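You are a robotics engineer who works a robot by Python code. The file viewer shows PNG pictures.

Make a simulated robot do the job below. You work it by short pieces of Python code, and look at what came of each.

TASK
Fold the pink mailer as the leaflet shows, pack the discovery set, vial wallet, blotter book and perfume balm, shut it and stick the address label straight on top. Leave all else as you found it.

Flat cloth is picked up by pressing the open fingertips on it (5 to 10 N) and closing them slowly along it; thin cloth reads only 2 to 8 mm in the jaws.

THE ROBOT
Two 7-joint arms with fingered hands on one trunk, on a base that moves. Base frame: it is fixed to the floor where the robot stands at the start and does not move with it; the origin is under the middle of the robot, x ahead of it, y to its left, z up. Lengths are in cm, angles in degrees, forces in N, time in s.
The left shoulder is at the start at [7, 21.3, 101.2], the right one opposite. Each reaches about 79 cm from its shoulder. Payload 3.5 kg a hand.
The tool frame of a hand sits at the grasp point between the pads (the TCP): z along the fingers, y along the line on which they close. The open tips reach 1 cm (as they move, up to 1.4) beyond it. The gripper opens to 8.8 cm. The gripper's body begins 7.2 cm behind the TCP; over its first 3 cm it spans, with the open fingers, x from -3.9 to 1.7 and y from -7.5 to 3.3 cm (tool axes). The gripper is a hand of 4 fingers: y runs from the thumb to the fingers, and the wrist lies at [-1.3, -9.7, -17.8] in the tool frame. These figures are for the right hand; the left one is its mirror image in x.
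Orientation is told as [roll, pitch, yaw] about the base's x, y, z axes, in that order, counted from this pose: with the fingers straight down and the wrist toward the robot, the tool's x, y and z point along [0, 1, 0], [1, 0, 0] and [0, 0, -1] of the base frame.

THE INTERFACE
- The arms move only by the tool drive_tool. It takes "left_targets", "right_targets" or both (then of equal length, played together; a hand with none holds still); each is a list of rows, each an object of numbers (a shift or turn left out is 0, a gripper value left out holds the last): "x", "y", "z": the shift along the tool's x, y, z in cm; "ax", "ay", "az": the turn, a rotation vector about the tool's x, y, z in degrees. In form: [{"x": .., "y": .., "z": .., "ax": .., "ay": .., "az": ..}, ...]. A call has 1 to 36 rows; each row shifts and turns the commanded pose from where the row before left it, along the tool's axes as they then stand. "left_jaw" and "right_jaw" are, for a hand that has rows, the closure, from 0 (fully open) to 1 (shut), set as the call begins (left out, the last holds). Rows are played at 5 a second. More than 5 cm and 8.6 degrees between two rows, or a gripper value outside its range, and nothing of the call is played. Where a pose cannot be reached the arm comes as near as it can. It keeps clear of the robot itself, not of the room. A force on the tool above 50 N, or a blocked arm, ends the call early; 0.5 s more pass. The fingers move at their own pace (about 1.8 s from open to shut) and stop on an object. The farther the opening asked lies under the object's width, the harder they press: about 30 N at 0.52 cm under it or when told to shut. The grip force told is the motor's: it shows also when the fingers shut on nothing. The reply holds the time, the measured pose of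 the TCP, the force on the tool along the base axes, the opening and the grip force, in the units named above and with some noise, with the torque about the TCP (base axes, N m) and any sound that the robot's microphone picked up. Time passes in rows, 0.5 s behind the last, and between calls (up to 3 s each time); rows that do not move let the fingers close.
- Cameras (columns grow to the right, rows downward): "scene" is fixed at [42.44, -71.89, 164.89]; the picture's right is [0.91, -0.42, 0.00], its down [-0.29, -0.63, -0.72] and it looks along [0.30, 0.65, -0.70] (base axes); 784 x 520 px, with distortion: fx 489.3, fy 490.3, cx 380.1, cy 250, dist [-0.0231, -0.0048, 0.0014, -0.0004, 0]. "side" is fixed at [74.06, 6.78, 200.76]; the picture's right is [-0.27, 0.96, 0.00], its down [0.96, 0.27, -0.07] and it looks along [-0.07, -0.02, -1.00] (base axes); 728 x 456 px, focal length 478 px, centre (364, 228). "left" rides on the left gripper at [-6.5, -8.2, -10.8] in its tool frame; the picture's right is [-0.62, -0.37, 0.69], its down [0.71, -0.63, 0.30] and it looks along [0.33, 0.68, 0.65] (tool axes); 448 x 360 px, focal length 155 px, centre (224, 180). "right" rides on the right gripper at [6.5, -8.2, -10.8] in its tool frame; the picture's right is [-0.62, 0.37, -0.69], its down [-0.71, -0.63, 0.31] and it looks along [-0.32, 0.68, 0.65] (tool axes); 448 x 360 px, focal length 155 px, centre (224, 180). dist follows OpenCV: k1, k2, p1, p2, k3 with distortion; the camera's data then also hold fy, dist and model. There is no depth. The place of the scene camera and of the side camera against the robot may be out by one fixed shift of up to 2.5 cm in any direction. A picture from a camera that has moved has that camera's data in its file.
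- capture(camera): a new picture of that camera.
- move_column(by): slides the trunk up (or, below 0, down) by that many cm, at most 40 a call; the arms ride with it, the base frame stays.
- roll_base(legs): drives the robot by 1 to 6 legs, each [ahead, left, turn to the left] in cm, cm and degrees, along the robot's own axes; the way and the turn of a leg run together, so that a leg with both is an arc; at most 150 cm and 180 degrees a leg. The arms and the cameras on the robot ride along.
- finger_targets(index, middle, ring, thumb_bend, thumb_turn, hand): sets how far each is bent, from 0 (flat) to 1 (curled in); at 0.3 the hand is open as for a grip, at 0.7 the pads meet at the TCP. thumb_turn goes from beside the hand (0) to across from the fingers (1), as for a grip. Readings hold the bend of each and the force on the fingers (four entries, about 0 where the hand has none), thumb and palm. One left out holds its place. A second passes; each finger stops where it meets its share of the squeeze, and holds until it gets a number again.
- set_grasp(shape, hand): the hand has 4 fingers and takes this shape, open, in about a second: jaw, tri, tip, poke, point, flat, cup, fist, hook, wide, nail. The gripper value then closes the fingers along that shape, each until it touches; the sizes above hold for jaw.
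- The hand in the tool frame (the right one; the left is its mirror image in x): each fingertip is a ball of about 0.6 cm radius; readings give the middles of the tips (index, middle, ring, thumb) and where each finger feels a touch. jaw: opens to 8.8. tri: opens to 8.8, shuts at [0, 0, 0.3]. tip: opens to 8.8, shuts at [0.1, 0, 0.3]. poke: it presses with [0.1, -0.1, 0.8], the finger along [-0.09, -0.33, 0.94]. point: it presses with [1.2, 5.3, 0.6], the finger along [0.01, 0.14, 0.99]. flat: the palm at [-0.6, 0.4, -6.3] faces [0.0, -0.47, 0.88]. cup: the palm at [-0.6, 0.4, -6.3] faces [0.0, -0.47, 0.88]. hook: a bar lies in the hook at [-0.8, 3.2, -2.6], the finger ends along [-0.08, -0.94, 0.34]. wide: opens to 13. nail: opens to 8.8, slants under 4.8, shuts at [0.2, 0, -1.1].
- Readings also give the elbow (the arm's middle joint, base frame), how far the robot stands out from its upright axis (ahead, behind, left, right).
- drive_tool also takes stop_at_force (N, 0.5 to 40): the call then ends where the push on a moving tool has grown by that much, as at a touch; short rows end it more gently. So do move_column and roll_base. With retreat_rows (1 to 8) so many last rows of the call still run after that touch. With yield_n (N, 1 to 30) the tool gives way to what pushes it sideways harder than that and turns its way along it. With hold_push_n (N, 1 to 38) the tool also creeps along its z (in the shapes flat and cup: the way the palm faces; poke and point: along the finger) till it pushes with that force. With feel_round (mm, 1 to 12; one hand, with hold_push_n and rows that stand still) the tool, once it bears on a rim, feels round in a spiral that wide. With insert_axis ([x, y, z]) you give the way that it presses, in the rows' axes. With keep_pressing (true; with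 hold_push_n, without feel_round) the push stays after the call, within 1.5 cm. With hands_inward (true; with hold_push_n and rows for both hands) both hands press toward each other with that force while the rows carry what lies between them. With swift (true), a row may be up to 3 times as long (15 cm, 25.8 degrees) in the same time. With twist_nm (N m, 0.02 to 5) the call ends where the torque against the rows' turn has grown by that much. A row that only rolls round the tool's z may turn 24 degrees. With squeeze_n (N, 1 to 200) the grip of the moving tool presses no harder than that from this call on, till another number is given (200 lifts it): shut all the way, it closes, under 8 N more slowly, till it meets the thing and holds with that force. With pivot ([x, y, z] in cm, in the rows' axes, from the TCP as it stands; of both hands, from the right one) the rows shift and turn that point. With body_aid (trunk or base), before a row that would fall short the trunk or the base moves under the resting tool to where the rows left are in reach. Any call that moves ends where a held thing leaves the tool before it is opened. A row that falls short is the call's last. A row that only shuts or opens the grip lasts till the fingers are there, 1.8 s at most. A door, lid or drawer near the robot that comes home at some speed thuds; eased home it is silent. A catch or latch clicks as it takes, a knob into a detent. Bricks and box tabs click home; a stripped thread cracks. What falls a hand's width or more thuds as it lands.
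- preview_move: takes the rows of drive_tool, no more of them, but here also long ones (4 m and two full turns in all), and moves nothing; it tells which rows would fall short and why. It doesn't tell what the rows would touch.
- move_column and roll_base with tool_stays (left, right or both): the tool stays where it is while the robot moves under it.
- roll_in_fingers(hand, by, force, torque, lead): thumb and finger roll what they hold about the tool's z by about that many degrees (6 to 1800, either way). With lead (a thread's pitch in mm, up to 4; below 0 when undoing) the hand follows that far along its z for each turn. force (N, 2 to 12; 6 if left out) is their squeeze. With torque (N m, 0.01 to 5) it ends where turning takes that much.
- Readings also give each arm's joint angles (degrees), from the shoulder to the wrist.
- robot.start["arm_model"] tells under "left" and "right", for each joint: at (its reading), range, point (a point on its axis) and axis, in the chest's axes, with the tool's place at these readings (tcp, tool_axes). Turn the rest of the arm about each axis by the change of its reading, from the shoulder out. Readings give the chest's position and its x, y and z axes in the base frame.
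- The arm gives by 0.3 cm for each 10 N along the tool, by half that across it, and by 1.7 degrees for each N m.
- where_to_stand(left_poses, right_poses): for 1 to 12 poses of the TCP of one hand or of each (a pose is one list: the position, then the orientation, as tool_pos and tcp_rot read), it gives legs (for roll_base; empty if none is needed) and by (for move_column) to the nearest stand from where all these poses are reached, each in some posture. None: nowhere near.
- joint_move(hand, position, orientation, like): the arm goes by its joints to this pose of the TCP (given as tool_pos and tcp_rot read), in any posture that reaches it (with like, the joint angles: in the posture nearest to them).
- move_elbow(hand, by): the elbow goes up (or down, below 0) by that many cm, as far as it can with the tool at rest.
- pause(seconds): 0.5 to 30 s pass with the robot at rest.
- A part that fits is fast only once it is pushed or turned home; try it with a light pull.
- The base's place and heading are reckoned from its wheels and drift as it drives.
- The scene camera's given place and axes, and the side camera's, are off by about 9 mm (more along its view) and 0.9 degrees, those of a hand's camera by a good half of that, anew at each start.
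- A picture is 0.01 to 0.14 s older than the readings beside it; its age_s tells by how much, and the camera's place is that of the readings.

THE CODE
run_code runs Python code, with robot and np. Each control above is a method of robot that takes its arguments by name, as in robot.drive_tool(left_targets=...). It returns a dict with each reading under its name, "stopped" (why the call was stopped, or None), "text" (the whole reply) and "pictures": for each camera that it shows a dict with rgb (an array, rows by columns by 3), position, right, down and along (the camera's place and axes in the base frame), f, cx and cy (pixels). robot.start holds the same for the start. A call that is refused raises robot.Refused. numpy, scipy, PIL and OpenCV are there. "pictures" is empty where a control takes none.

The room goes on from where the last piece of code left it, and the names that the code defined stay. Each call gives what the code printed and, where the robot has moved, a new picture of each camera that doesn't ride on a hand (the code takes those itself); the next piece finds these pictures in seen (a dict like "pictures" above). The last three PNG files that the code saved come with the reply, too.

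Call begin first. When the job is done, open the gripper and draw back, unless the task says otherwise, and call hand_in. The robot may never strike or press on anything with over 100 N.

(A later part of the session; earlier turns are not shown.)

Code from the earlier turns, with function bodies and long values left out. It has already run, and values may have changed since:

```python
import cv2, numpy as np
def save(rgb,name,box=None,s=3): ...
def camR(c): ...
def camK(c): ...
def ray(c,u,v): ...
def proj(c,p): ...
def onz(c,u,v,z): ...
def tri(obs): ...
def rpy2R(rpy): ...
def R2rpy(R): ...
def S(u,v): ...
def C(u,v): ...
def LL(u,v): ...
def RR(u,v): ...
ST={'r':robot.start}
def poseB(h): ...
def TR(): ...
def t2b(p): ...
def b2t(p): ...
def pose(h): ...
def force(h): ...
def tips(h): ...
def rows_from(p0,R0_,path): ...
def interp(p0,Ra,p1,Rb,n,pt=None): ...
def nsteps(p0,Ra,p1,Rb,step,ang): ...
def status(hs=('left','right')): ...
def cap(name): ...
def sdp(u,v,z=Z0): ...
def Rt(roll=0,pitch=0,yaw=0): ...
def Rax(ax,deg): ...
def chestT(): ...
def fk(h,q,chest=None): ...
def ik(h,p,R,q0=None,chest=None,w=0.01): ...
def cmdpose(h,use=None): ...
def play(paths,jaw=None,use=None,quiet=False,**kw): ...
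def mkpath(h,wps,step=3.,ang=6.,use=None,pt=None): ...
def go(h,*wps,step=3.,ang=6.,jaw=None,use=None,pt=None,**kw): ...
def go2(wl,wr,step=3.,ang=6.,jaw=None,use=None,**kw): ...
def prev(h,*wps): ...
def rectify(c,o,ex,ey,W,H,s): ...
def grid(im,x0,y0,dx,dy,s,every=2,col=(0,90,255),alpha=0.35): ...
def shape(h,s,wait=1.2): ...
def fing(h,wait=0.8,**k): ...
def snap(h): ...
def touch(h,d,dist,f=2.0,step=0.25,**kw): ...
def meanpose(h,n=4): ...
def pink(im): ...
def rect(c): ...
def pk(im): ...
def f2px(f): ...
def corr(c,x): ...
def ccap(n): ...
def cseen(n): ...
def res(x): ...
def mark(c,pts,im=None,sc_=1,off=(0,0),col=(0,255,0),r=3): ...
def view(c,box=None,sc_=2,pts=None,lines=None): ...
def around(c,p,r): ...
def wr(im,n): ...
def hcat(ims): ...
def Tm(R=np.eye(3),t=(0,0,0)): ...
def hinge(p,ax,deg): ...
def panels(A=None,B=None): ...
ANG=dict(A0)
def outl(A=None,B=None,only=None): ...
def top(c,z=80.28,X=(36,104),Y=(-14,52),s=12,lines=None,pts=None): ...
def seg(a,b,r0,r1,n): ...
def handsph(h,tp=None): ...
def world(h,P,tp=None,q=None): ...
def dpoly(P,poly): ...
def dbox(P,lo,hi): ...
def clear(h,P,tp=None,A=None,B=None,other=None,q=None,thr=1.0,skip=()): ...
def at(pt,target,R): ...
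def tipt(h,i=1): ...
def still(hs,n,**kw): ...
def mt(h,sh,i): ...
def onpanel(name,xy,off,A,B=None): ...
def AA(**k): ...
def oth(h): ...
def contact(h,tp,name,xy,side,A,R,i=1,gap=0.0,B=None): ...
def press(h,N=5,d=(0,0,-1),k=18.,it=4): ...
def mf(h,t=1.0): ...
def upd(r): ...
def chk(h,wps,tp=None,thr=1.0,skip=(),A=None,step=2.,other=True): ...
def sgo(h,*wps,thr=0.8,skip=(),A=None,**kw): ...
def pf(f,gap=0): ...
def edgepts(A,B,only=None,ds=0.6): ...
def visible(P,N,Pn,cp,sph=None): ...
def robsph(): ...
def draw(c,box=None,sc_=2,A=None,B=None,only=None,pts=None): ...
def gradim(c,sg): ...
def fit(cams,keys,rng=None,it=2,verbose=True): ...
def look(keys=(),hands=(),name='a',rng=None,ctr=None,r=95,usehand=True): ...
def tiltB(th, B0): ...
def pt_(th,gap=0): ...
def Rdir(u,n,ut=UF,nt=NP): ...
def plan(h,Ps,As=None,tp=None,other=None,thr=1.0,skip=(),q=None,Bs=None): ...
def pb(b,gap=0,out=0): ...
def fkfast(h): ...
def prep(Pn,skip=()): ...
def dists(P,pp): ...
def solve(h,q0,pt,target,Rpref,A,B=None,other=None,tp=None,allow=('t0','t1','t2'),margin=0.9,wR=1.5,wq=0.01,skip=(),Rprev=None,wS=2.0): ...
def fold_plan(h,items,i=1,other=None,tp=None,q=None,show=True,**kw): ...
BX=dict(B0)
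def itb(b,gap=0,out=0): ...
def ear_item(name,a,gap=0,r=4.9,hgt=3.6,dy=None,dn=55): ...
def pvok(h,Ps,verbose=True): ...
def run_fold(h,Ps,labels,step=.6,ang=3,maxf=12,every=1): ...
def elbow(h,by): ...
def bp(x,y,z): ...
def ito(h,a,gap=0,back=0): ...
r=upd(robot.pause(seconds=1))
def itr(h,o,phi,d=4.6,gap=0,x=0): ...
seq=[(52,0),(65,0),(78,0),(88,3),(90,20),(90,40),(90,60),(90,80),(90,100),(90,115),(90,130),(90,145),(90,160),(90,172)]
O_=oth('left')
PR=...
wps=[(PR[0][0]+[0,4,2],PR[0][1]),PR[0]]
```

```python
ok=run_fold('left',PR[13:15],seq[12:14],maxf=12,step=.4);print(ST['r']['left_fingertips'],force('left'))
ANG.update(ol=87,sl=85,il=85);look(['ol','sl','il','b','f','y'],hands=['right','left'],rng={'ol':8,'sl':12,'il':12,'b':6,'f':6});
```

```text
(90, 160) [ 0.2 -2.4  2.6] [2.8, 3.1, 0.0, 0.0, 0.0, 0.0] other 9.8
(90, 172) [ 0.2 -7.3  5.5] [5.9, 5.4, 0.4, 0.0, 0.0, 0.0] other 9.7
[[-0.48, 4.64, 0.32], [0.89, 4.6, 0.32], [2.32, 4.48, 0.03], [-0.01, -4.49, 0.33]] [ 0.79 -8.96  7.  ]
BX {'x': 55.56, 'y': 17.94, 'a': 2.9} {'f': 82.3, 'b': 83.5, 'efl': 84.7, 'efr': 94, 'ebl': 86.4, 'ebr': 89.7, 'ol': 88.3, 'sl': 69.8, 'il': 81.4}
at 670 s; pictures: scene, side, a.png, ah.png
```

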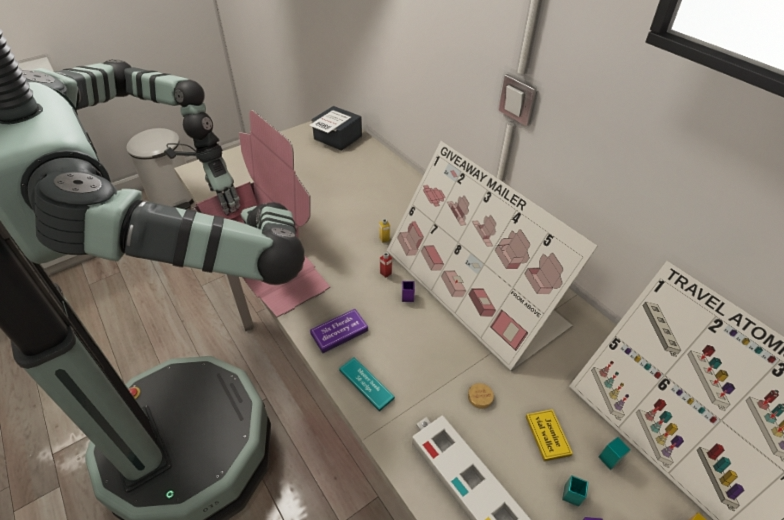

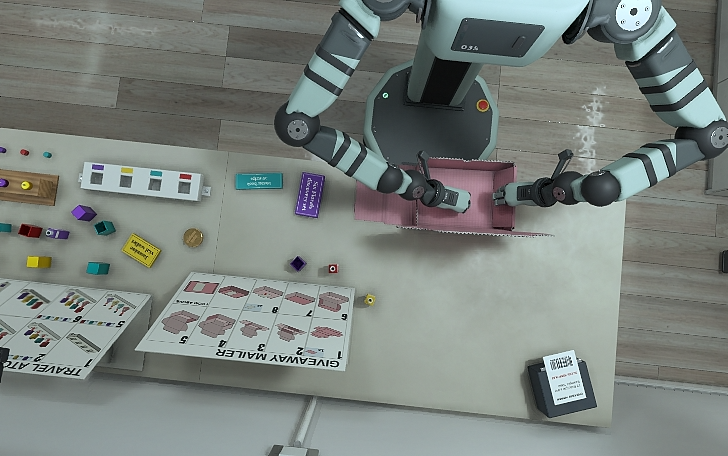

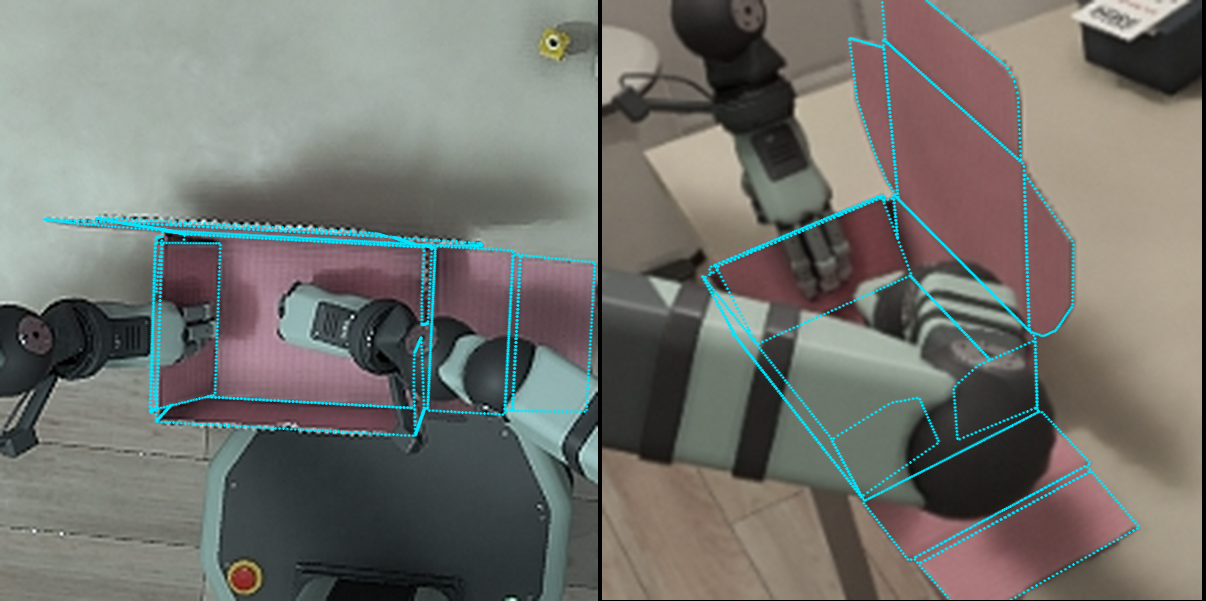

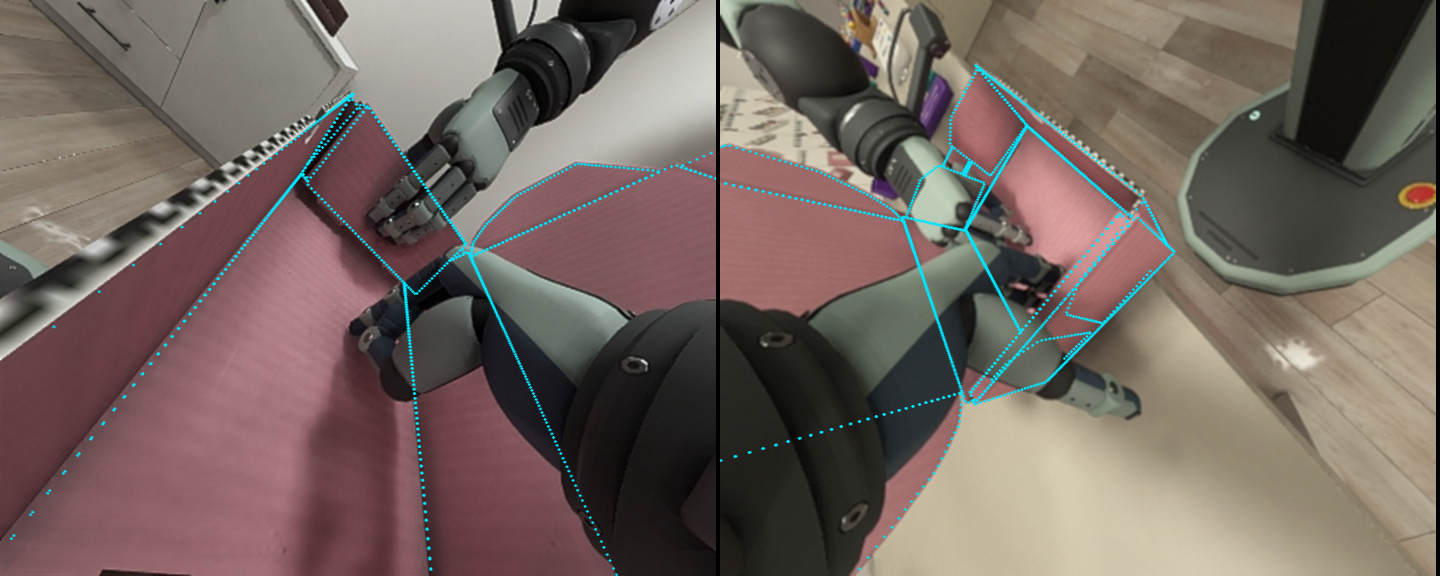

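```python
cl,cr=ccap('left'),ccap('right')
go('left',PR[13],step=.3,use=True)
wr(hcat([view(cl,(170,90,310,270),4.5),view(cr,(170,45,310,205),5)]),'a')
```

```text
left p [53.86 30.66 84.95] rpy [  0.1  13.4 -86.9] F [-0.7 -4.3  2.6] open 7.65 g 0.0 ff [2.8, 2.2, 0.0, 0.0, 0.0, 0.1] q [  62   53  105  119   69    8 -118]
at 671 s; pictures: scene, side, a.png
```

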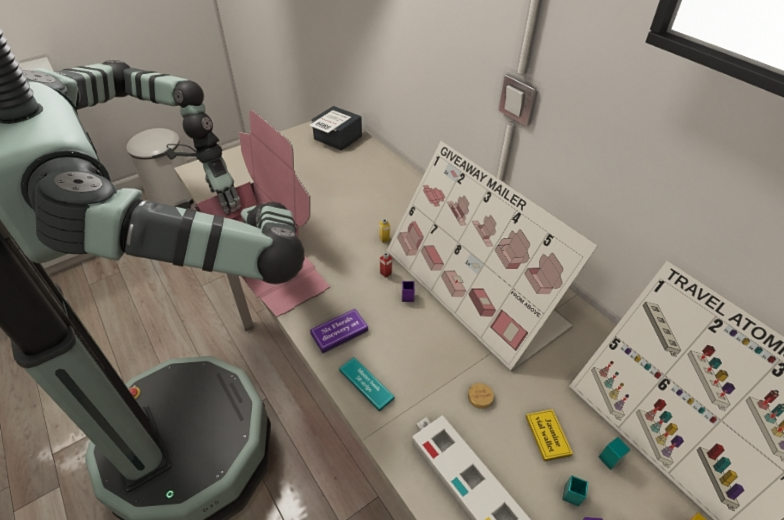

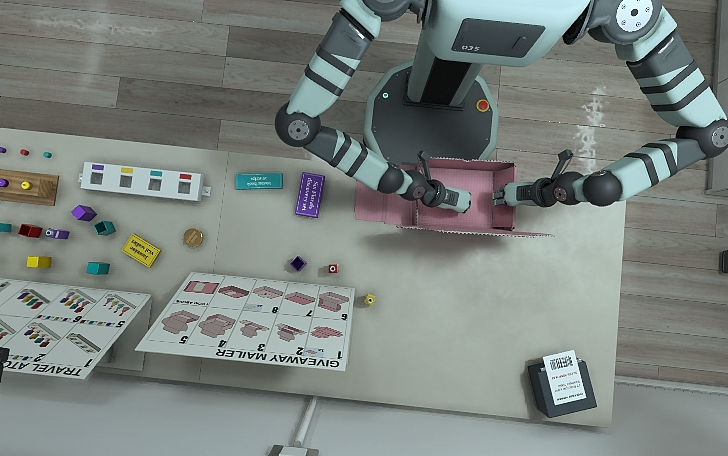

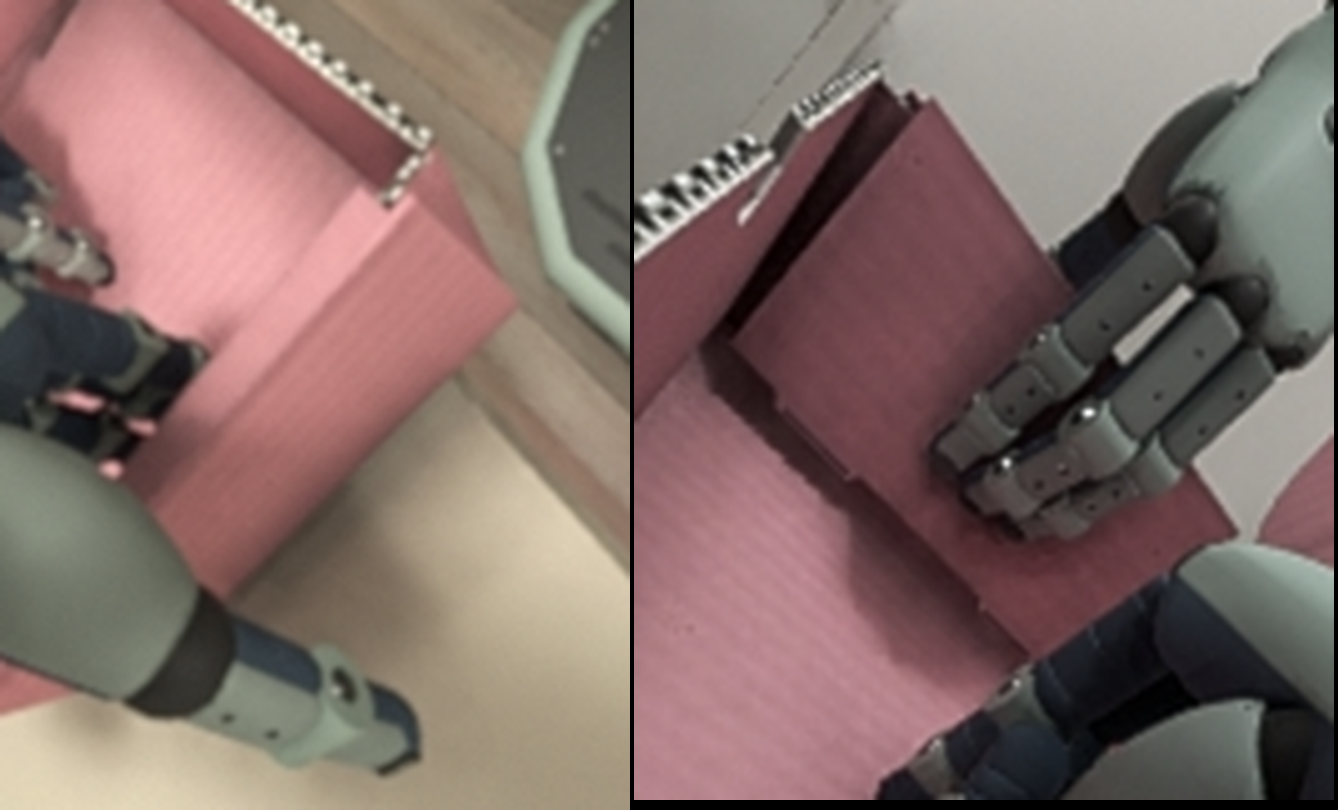

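```python
cl,cr=ccap('left'),ccap('right')
fit([cl,cr],['y','x','ol','f','b'],rng={'y':.5,'x':.5,'ol':6,'f':5,'b':5})
ims=[]
for s_,i_ in[(50,100),(75,75),(105,45)]:
    A=AA(sl=s_,il=i_);on=['ol','sl','il','efl','f']
    ims.append(np.vstack([draw(cl,(215,95,305,185),5,A=A,only=on),draw(cr,(175,50,265,140),5,A=A,only=on)]))
wr(hcat(ims),'a')
```

```text
BX {'x': 55.54, 'y': 18.12, 'a': 2.9} {'f': 83.5, 'b': 83.6, 'efl': 84.7, 'efr': 94, 'ebl': 86.4, 'ebr': 89.7, 'ol': 89.9, 'sl': 69.8, 'il': 81.4}
at 671 s; pictures: a.png
```

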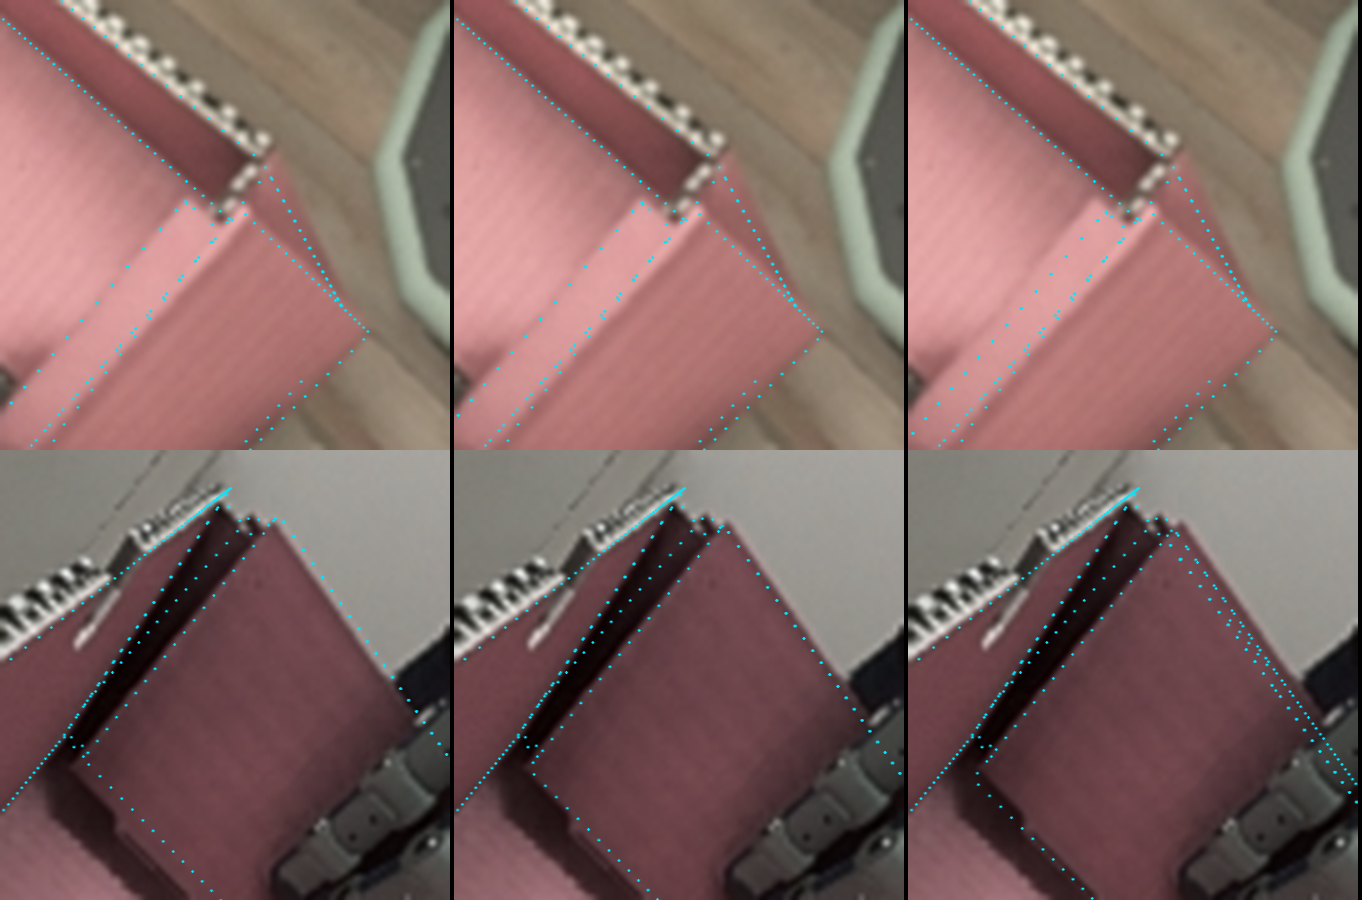

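```python
BX.update(y=18.0);ANG.update(ol=90,sl=75,il=75,f=83)
def b_of(p): return Rax('z',-BX['a'])@(np.array(p)-[BX['x'],BX['y'],80.15])
print('tips box',[b_of(t).round(2) for t in tips('left')])
tg=onpanel('il',(0,19.85+4.7),-0.78,dict(sl=74,il=74));print(b_of(tg))
for j,pit in[(0.24,11),(0.36,8),(0.48,5),(0.56,3)]:
    yt=np.interp(j,[0.12,0.2,0.4,0.55,0.7],[4.5,4.1,3.22,2.6,1.92])
    go('left',at([0.92,yt,0.28],tg,Rt(0,pit,-90+BX['a'])),step=.3,use=True,quiet=True)
    still(['left'],3,jaw={'left':j},squeeze_n=12,quiet=True);r=upd(robot.pause(seconds=.6))
    print(j,r['left_opening'],r['left_finger forces'],force('left').round(1),[b_of(t)[1:].round(2) for t in tips('left')[[1,3]]])
look(['y','ol','sl','il','f','b'],hands=['right','left'],rng={'y':.5,'ol':6,'sl':8,'il':8,'b':4,'f':4});
```

```text
tips box [array([-1.52,  8.76,  3.43]), array([-0.02,  8.71,  3.52]), array([1.3 , 8.38, 3.74]), array([-1.06, 17.17,  5.52])]
[-0.    8.03  3.92]
0.24 6.78 [0.3, 0.6, 0.0, 0.1, 0.1, 0.0] [ 0.2 -0.2  0.4] [array([7.96, 3.84]), array([15.88,  5.39])]
0.36 5.92 [0.6, 0.7, 0.1, 0.1, 0.0, 0.0] [-0.  -2.6  0.7] [array([8.08, 3.89]), array([14.87,  4.9 ])]
0.48 4.54 [0.6, 0.8, 0.0, 0.0, 0.0, 0.1] [ 0.4 -2.1  0.3] [array([8.  , 3.67]), array([13.88,  4.41])]
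0.56 3.97 [0.6, 0.5, 0.1, 0.1, 0.1, 0.0] [ 0.3 -1.9 -0.1] [array([8.11, 3.74]), array([13.29,  4.14])]
BX {'x': 55.54, 'y': 17.95, 'a': 2.9} {'f': 83.4, 'b': 83.4, 'efl': 84.7, 'efr': 94, 'ebl': 86.4, 'ebr': 89.7, 'ol': 87.4, 'sl': 70.7, 'il': 76.1}
at 685 s; pictures: scene, side, a.png, ah.png
```

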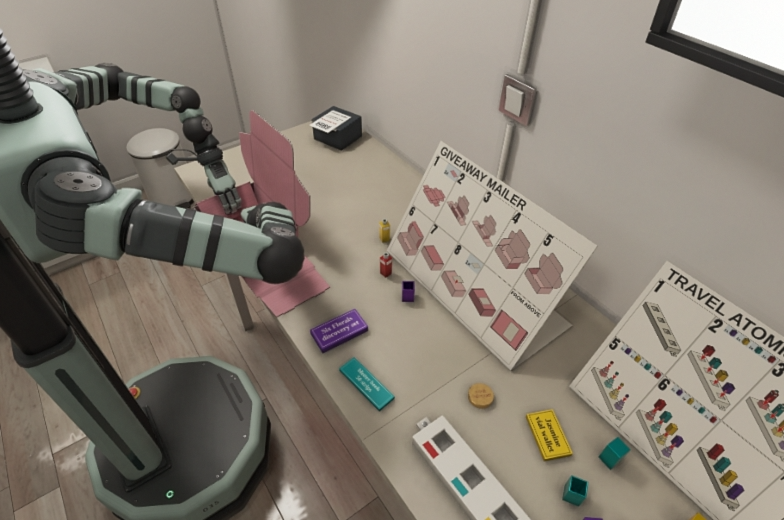

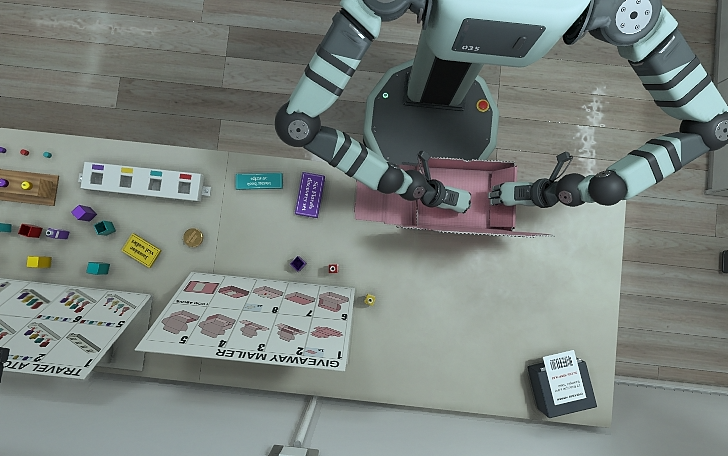

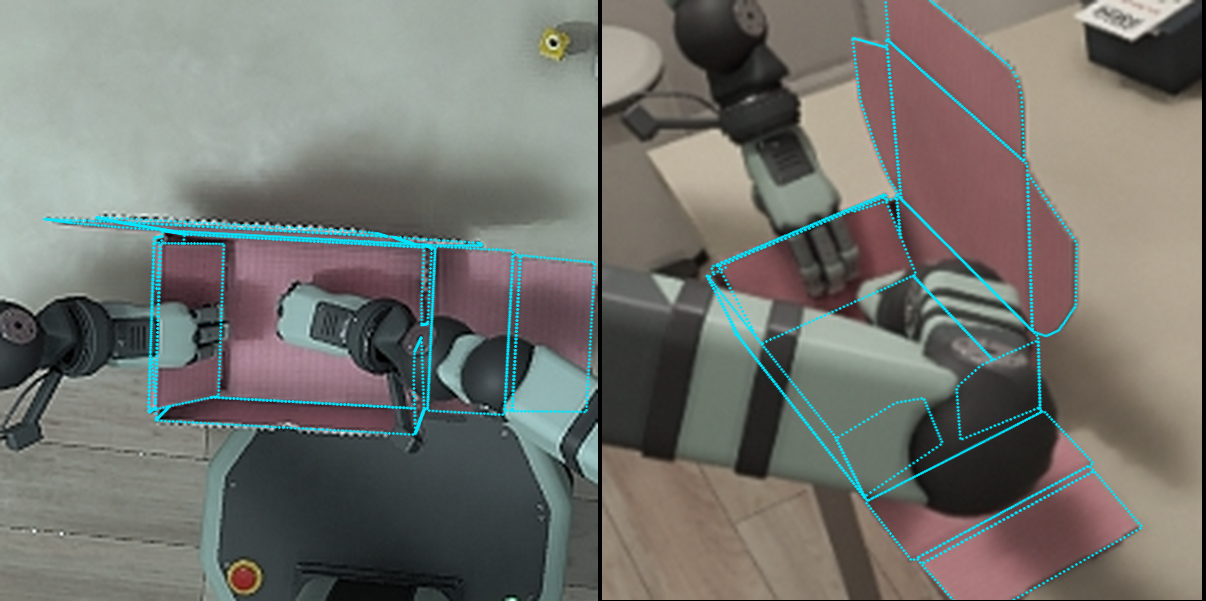

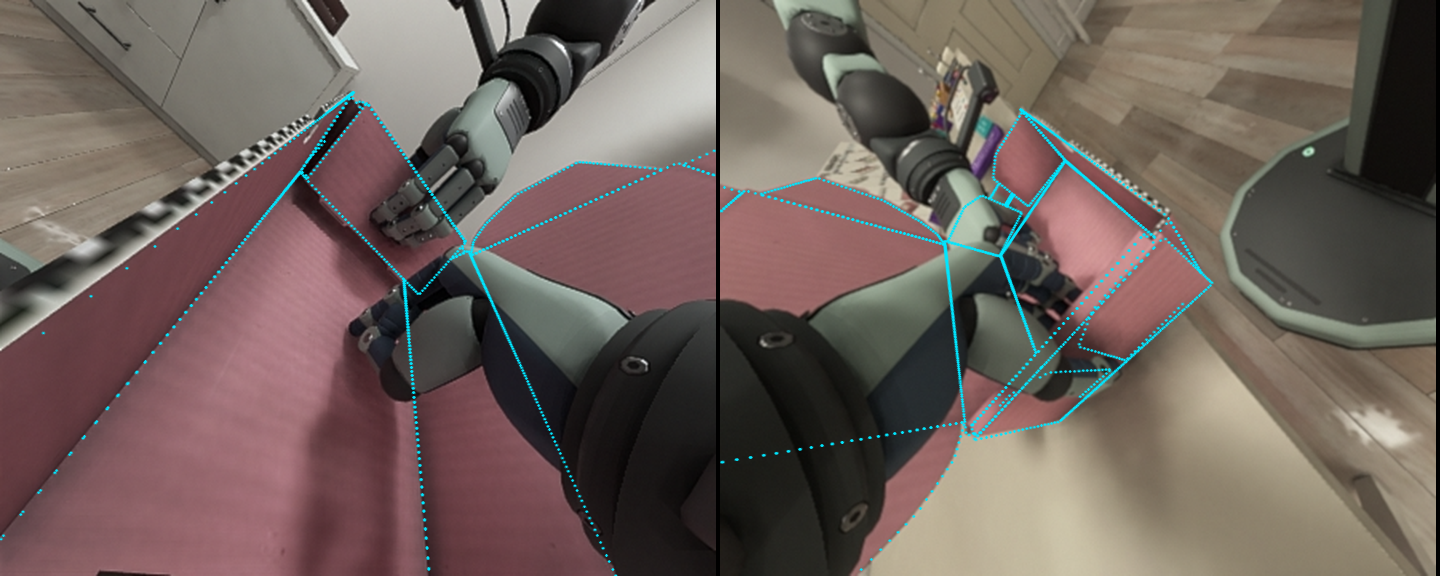

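```python
def rep(h='left'):
    r=upd(robot.pause(seconds=.8));print(r[h+'_opening'],'g',r[h+'_grasp_force'],r[h+'_finger forces'],force(h).round(1),[b_of(t)[1:].round(2) for t in tips(h)[[0,1,3]]])
for j in(0.63,0.69,0.75):
    still(['left'],4,jaw={'left':j},squeeze_n=12,quiet=True);print(j,end=' ');rep()
cl,cr=ccap('left'),ccap('right')
fit([cl,cr],['y','ol','sl','il','f','b'],rng={'y':.5,'ol':6,'sl':8,'il':8,'b':4,'f':4})
wr(hcat([view(cl,(170,90,330,270),4),view(cr,(170,45,310,205),4.5)]),'a')
```

```text
0.63 3.3 g 0.2 [0.7, 0.9, 0.1, 0.0, 0.0, 0.0] [-0.2 -0.9  0.8] [array([8.57, 3.69]), array([8.5 , 3.85]), array([13.03,  4.03])]
0.69 2.7 g 2.0 [0.5, 0.1, 0.9, 0.1, 1.0, 0.0] [1.2 0.3 0.9] [array([9.05, 3.78]), array([8.84, 3.73]), array([12.67,  4.14])]
0.75 2.19 g 1.6 [1.0, 0.0, 0.1, 0.1, 2.1, 0.0] [-0.3  0.8  0. ] [array([9.33, 3.86]), array([9.18, 3.82]), array([12.5 ,  4.06])]
BX {'x': 55.54, 'y': 17.92, 'a': 2.9} {'f': 83.9, 'b': 83.6, 'efl': 84.7, 'efr': 94, 'ebl': 86.4, 'ebr': 89.7, 'ol': 90.4, 'sl': 70.7, 'il': 76.1}
at 692 s; pictures: scene, side, a.png
```

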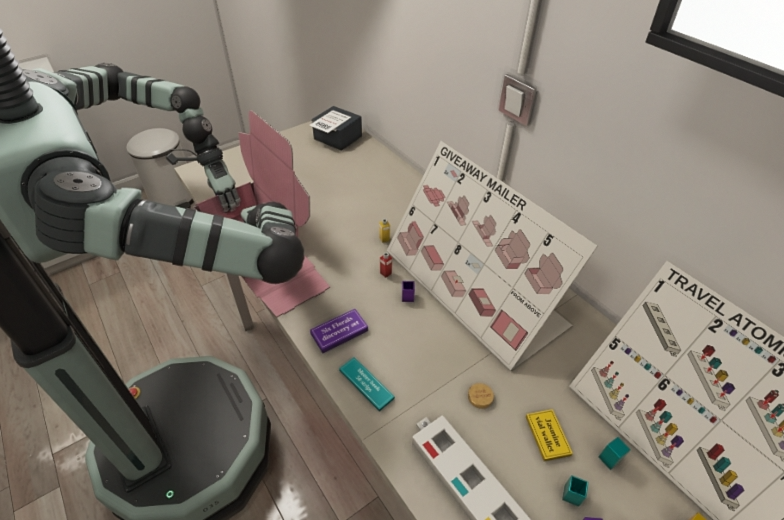

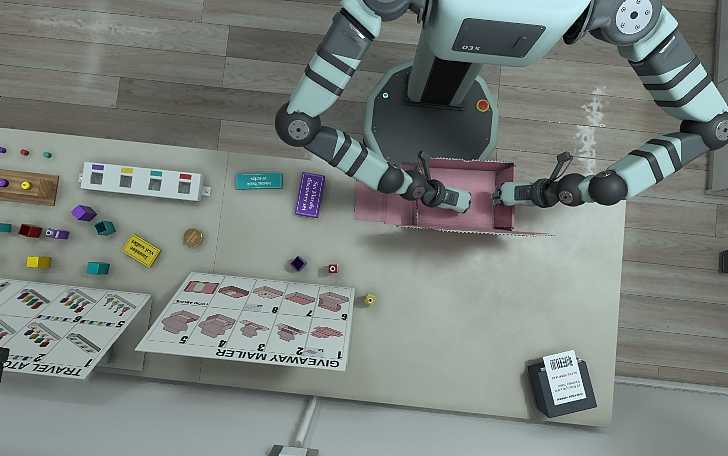

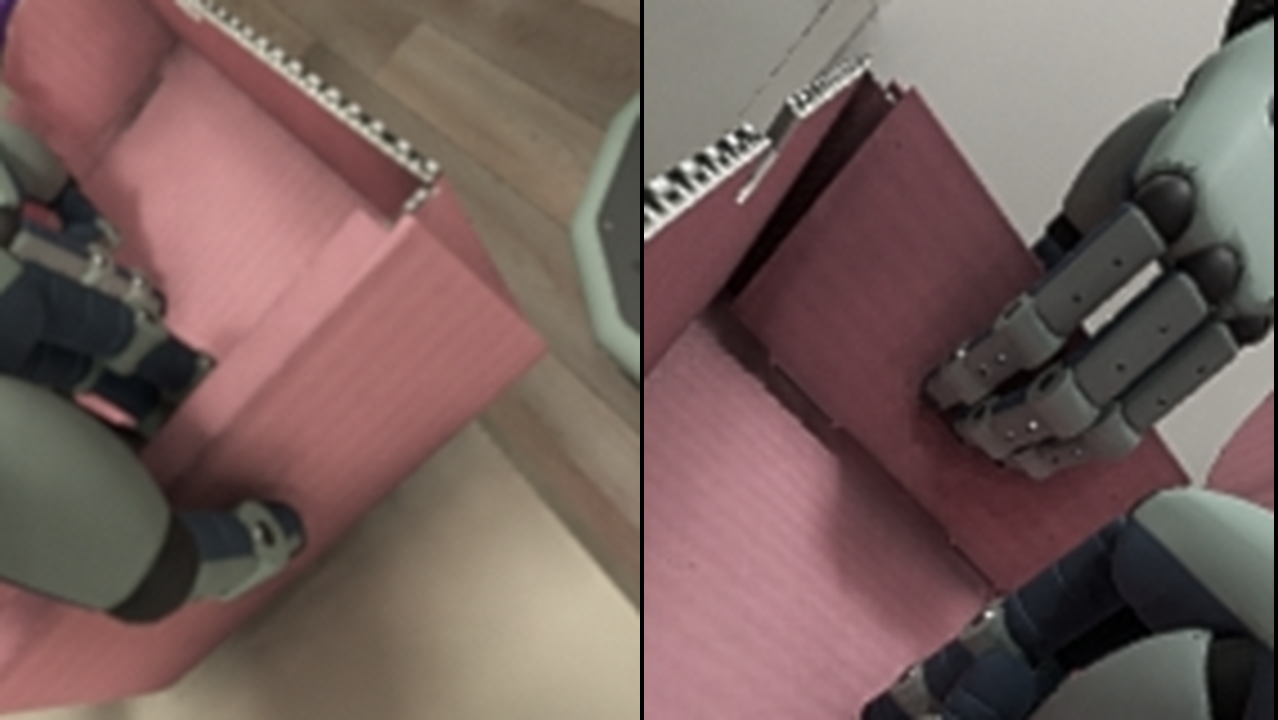

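```python
def bdir(x,y,z): return Rax('z',BX['a'])@np.array([x,y,z],float)
for j in(0.81,0.87,0.93):
    p,R=cmdpose('left',True)
    play({'left':[(p+bdir(0,0.24,-0.15),R)]*4},jaw={'left':j},squeeze_n=12,use=True,quiet=True);print(j,end=' ');rep()
cl,cr=ccap('left'),ccap('right')
wr(hcat([view(cl,(170,90,330,270),4),view(cr,(170,45,310,205),4.5)]),'a')
```

```text
0.81 1.78 g 5.0 [0.9, 0.1, 0.1, 0.0, 2.0, 0.0] [ 0.4 -0.1  0.7] [array([9.59, 3.76]), array([9.44, 3.76]), array([12.53,  4.03])]
0.87 1.21 g 8.8 [1.7, 0.2, 0.1, 0.0, 5.2, 0.0] [-0.   3.5  1.2] [array([10.39,  3.6 ]), array([10.31,  3.7 ]), array([12.5,  3.8])]
0.93 0.94 g 12.1 [4.9, 1.7, 0.5, 0.1, 9.9, 0.0] [-1.   2.9  3.6] [array([10.76,  3.59]), array([10.59,  3.68]), array([12.31,  3.81])]
at 699 s; pictures: scene, side, a.png
```

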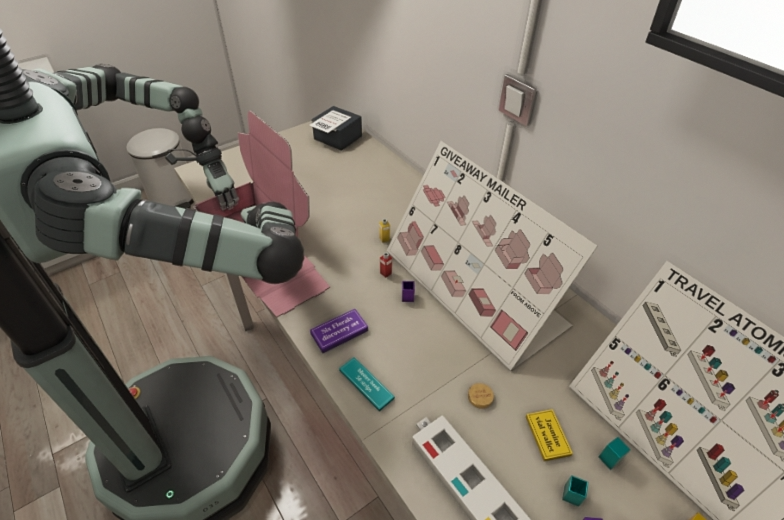

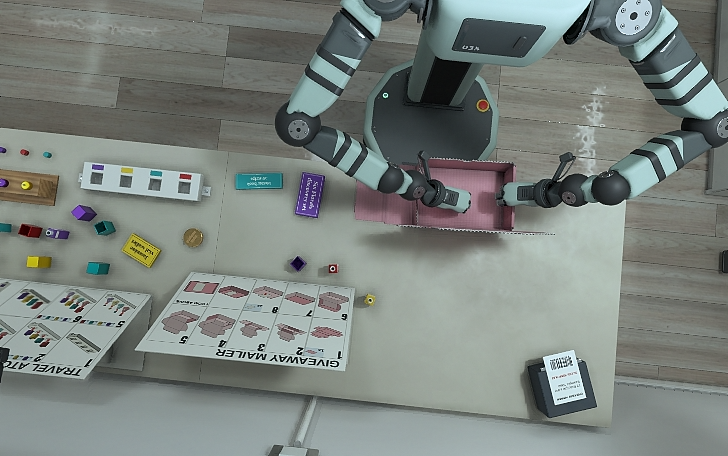

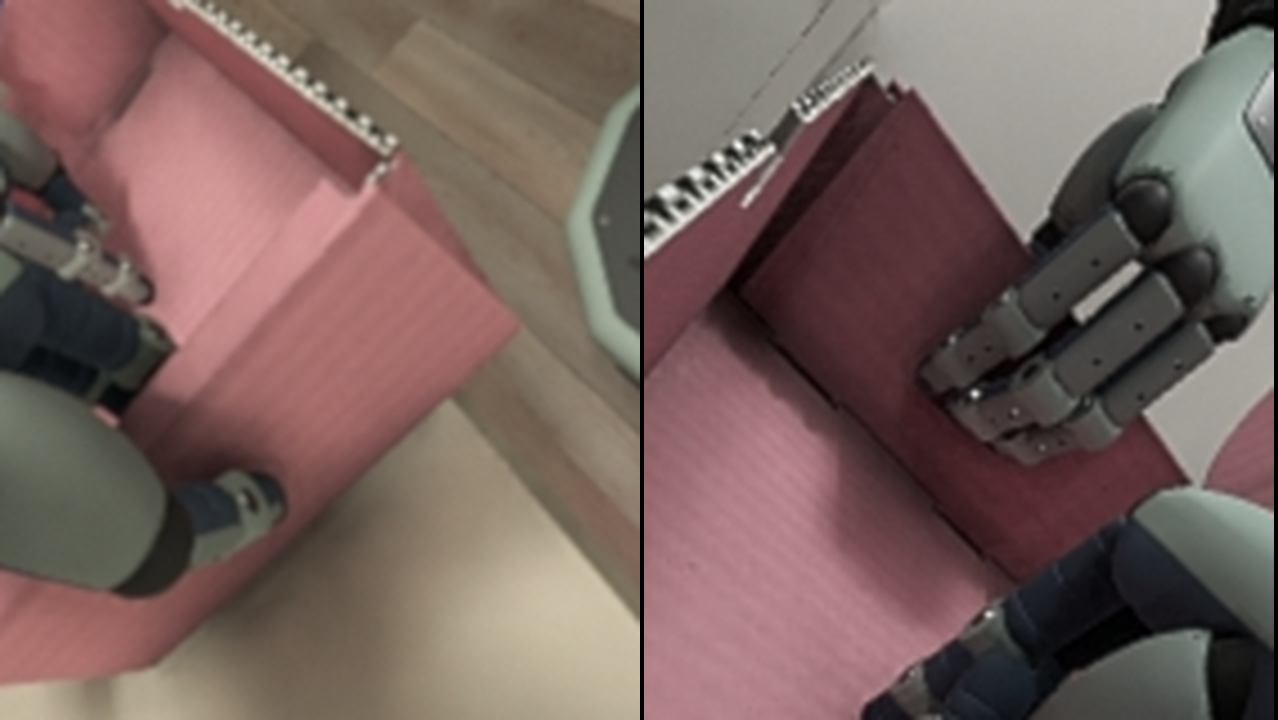

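```python
p,R=cmdpose('left',True)
r=play({'left':[(p+bdir(0,0.12,0.05),R)]*6},jaw={'left':1.0},squeeze_n=20,use=True,quiet=True);rep()
print([l for l in r['text'].split('\n') if 'sound' in l or 'click' in l or 'heard' in l])
cr1=ccap('right')
still(['left'],6,jaw={'left':0.72},quiet=True);rep()
cl,cr=ccap('left'),ccap('right')
wr(hcat([view(cr1,(170,45,310,205),4.5),view(cr,(170,45,310,205),4.5)]),'a')
```

```text
0.66 g 20.6 [10.9, 6.0, 1.2, 0.1, 17.1, 0.0] [ 2.7 -0.9  3.3] [array([10.77,  3.64]), array([10.68,  3.61]), array([12.36,  3.81])]
[]
2.48 g 0.0 [0.5, 0.8, 0.0, 0.0, 0.0, 0.0] [-0.1 -1.   0.9] [array([9.56, 3.42]), array([9.56, 3.41]), array([13.32,  3.66])]
at 704 s; pictures: scene, side, a.png
```

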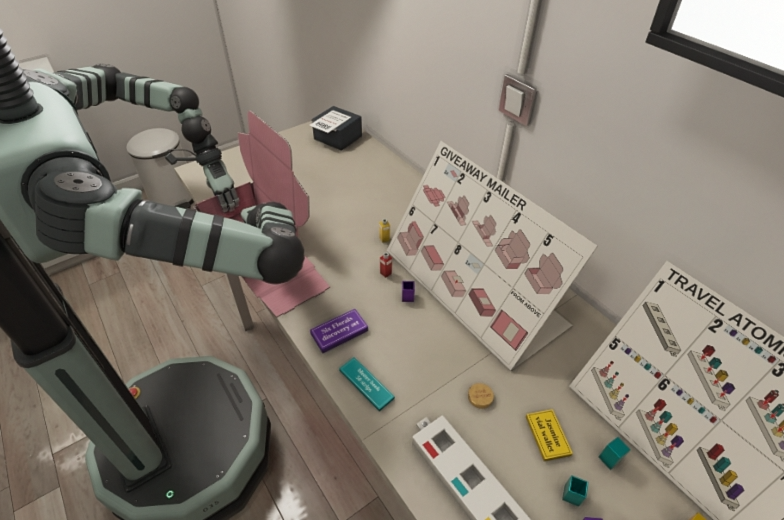

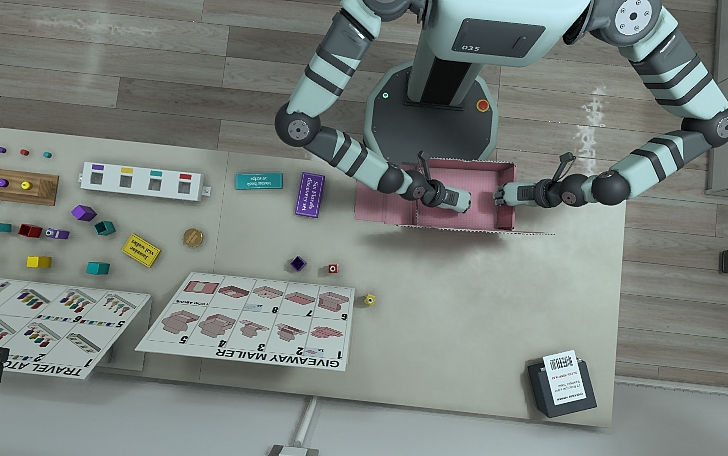

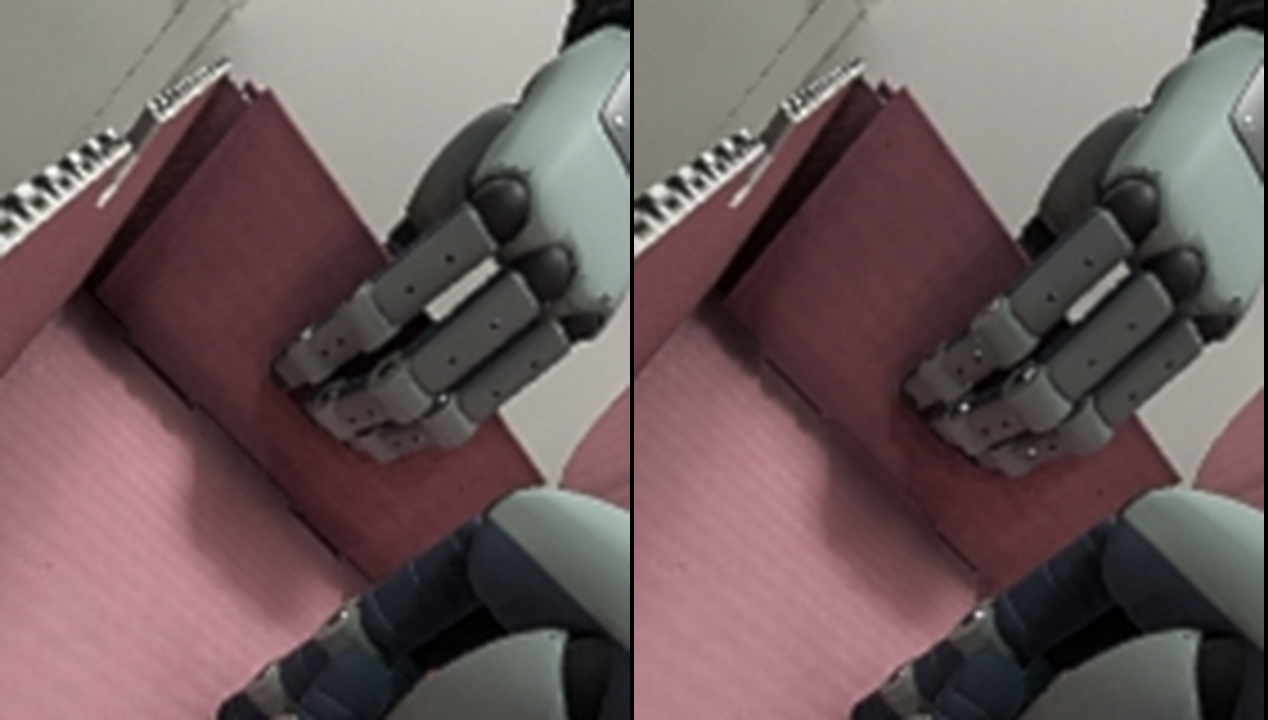

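```python
p,R=cmdpose('left',True)
go('left',p+[0,0,-0.8],step=.3,use=True,quiet=True)
still(['left'],8,jaw={'left':1.0},squeeze_n=14,use=True,quiet=True);rep()
for k in range(5):
    p,R=cmdpose('left',True);go('left',p+[0,0,-0.2],step=.1,use=True,quiet=True);rep()
    if force('left')[2]>20: break
cl,cr=ccap('left'),ccap('right')
ANG.update(sl=88,il=90,ol=90)
fit([cl,cr,ccap('side'),ccap('scene')],['y','x','f','b'],rng={'y':.5,'x':.5,'b':5,'f':5})
wr(hcat([view(cl,(170,90,330,270),4),view(cr,(170,45,310,205),4.5)]),'a')
```

```text
1.23 g 14.2 [3.7, 2.5, 0.0, 0.0, 9.9, 0.0] [-1.9  2.6 -0.4] [array([10.61,  2.7 ]), array([10.52,  2.67]), array([12.28,  2.86])]
1.29 g 14.1 [3.9, 2.9, 0.1, 0.0, 10.9, 0.1] [-0.4  3.7  2.1] [array([10.61,  2.65]), array([10.49,  2.59]), array([12.27,  2.81])]
1.25 g 14.1 [4.2, 3.0, 0.0, 0.0, 11.4, 0.0] [-1.1  3.8  5.2] [array([10.55,  2.56]), array([10.54,  2.64]), array([12.23,  2.7 ])]
1.2 g 13.9 [3.8, 2.6, 0.0, 0.0, 11.6, 0.0] [0.3 5.9 8.9] [array([10.47,  2.56]), array([10.45,  2.64]), array([12.11,  2.62])]
1.19 g 14.0 [3.8, 2.7, 0.0, 0.0, 12.2, 0.0] [-0.7  5.9 11.3] [array([10.49,  2.51]), array([10.43,  2.55]), array([12.17,  2.5 ])]
1.2 g 13.6 [3.7, 3.4, 0.1, 0.0, 12.8, 0.1] [-1.9  5.5 12.1] [array([10.44,  2.28]), array([10.37,  2.43]), array([12.12,  2.26])]
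BX {'x': 55.54, 'y': 17.85, 'a': 2.9} {'f': 84.8, 'b': 84.3, 'efl': 84.7, 'efr': 94, 'ebl': 86.4, 'ebr': 89.7, 'ol': 90, 'sl': 88, 'il': 90}
at 717 s; pictures: scene, side, a.png
```

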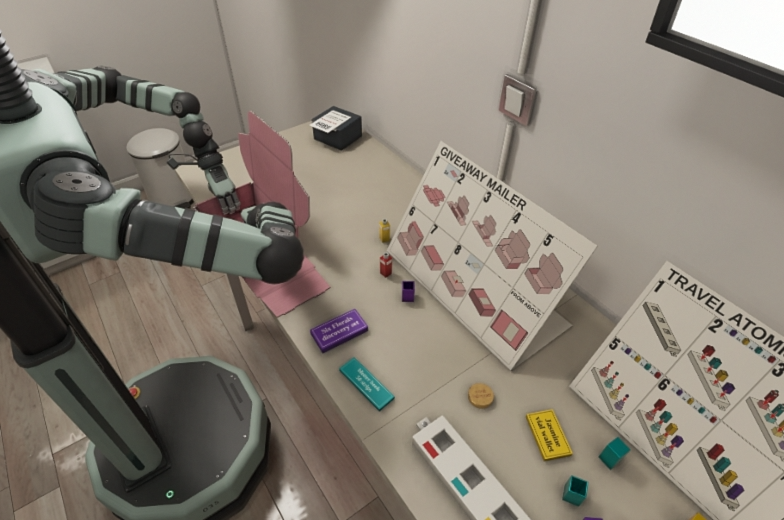

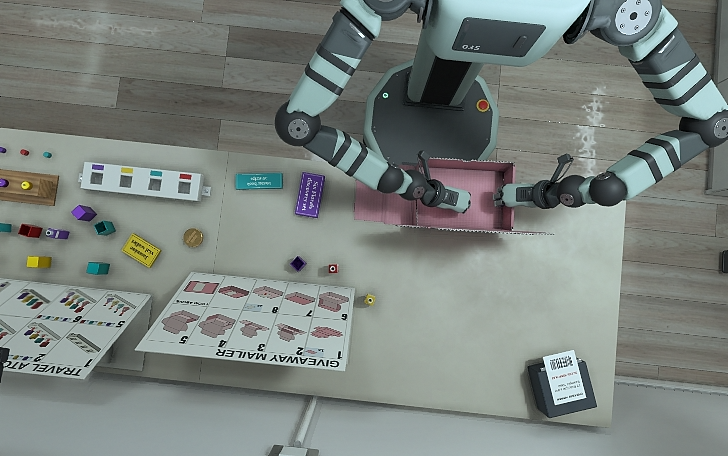

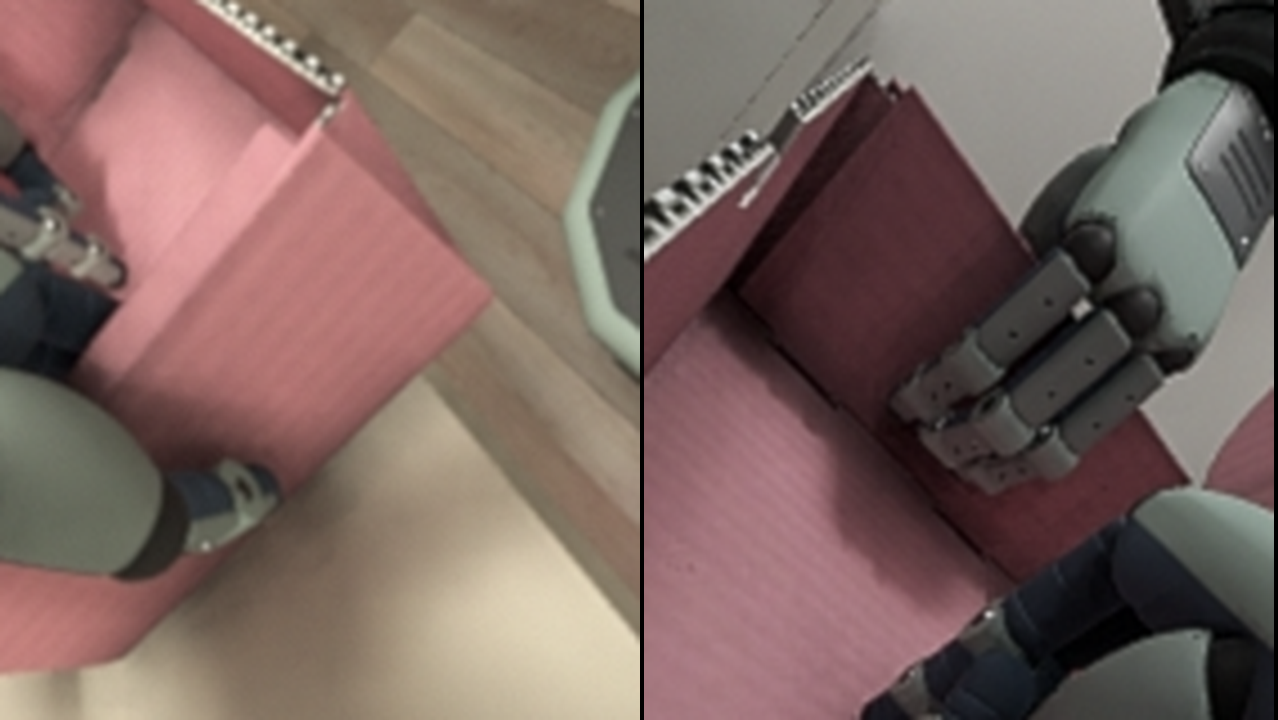

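```python
still(['left'],4,jaw={'left':1.0},squeeze_n=9,use=True,quiet=True);rep()
p,R=cmdpose('right',True);go('right',p+[0,0,1.5],p+[0,-1,10],use=True,quiet=True,step=1);rep()
def itf(a,gap=0,y=5): return onpanel('f',(-7.65-6.0,y),-0.75-gap,dict(f=a)),Rt(0,-22,55),AA(f=a)
O_=oth('right')
PF=fold_plan('right',[itf(84,1.5),itf(84),itf(87),itf(90),itf(92)],i=0,allow=('t0',),other=O_,wR=4,wS=1,margin=0.6,q=ST['r']['right_joint angles'])
wps=[(PF[0][0]+[0,-2,7],PF[0][1]),PF[0]]
print(chk('right',wps,thr=.6),pvok('right',wps+PF[1:]))
```

```text
1.29 g 9.4 [1.0, 2.0, 0.0, 0.0, 6.4, 0.0] [0.5 2.9 5.1] [array([10.4 ,  2.27]), array([10.47,  2.32]), array([12.37,  2.38])]
1.3 g 9.1 [2.3, 2.0, 0.0, 0.0, 5.3, 0.1] [0.9 1.1 2.8] [array([10.3 ,  2.28]), array([10.33,  2.45]), array([12.04,  2.5 ])]
0 [44.8 22.3 85.9] rpy [  0 -22  55] q [  37   33   74  134  -34   52 -155] e0.0 f[f2 0.4]
1 [46.3 22.4 86. ] rpy [ -3 -24  57] q [  38   33   75  132  -32   49 -156] e0.0 f[t0 -0.1]
2 [46.6 22.4 86.1] rpy [ -2 -23  56] q [  39   33   75  132  -31   50 -153] e0.0 f[t0 -0.1]
3 [46.9 22.4 86.2] rpy [ -1 -23  55] q [  40   33   76  132  -28   51 -148] e0.0 f[t0 -0.0]
4 [47.1 22.4 86.2] rpy [  0 -22  55] q [  41   33   76  132  -25   51 -145] e0.0 f[t0 0.0]
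  near [44.83 22.   86.16] f[f2 0.4]
PREVIEW right hand would fall short: row 4 (row 4: joint 4 at its end (1 is at the shoulder); short by 2.1 cm and 5.0 degrees; another posture of the arm reaches the last pose; with body_aid the robot looks for a place from which the rows are in reach)
1 False
at 723 s; pictures: scene, side
```

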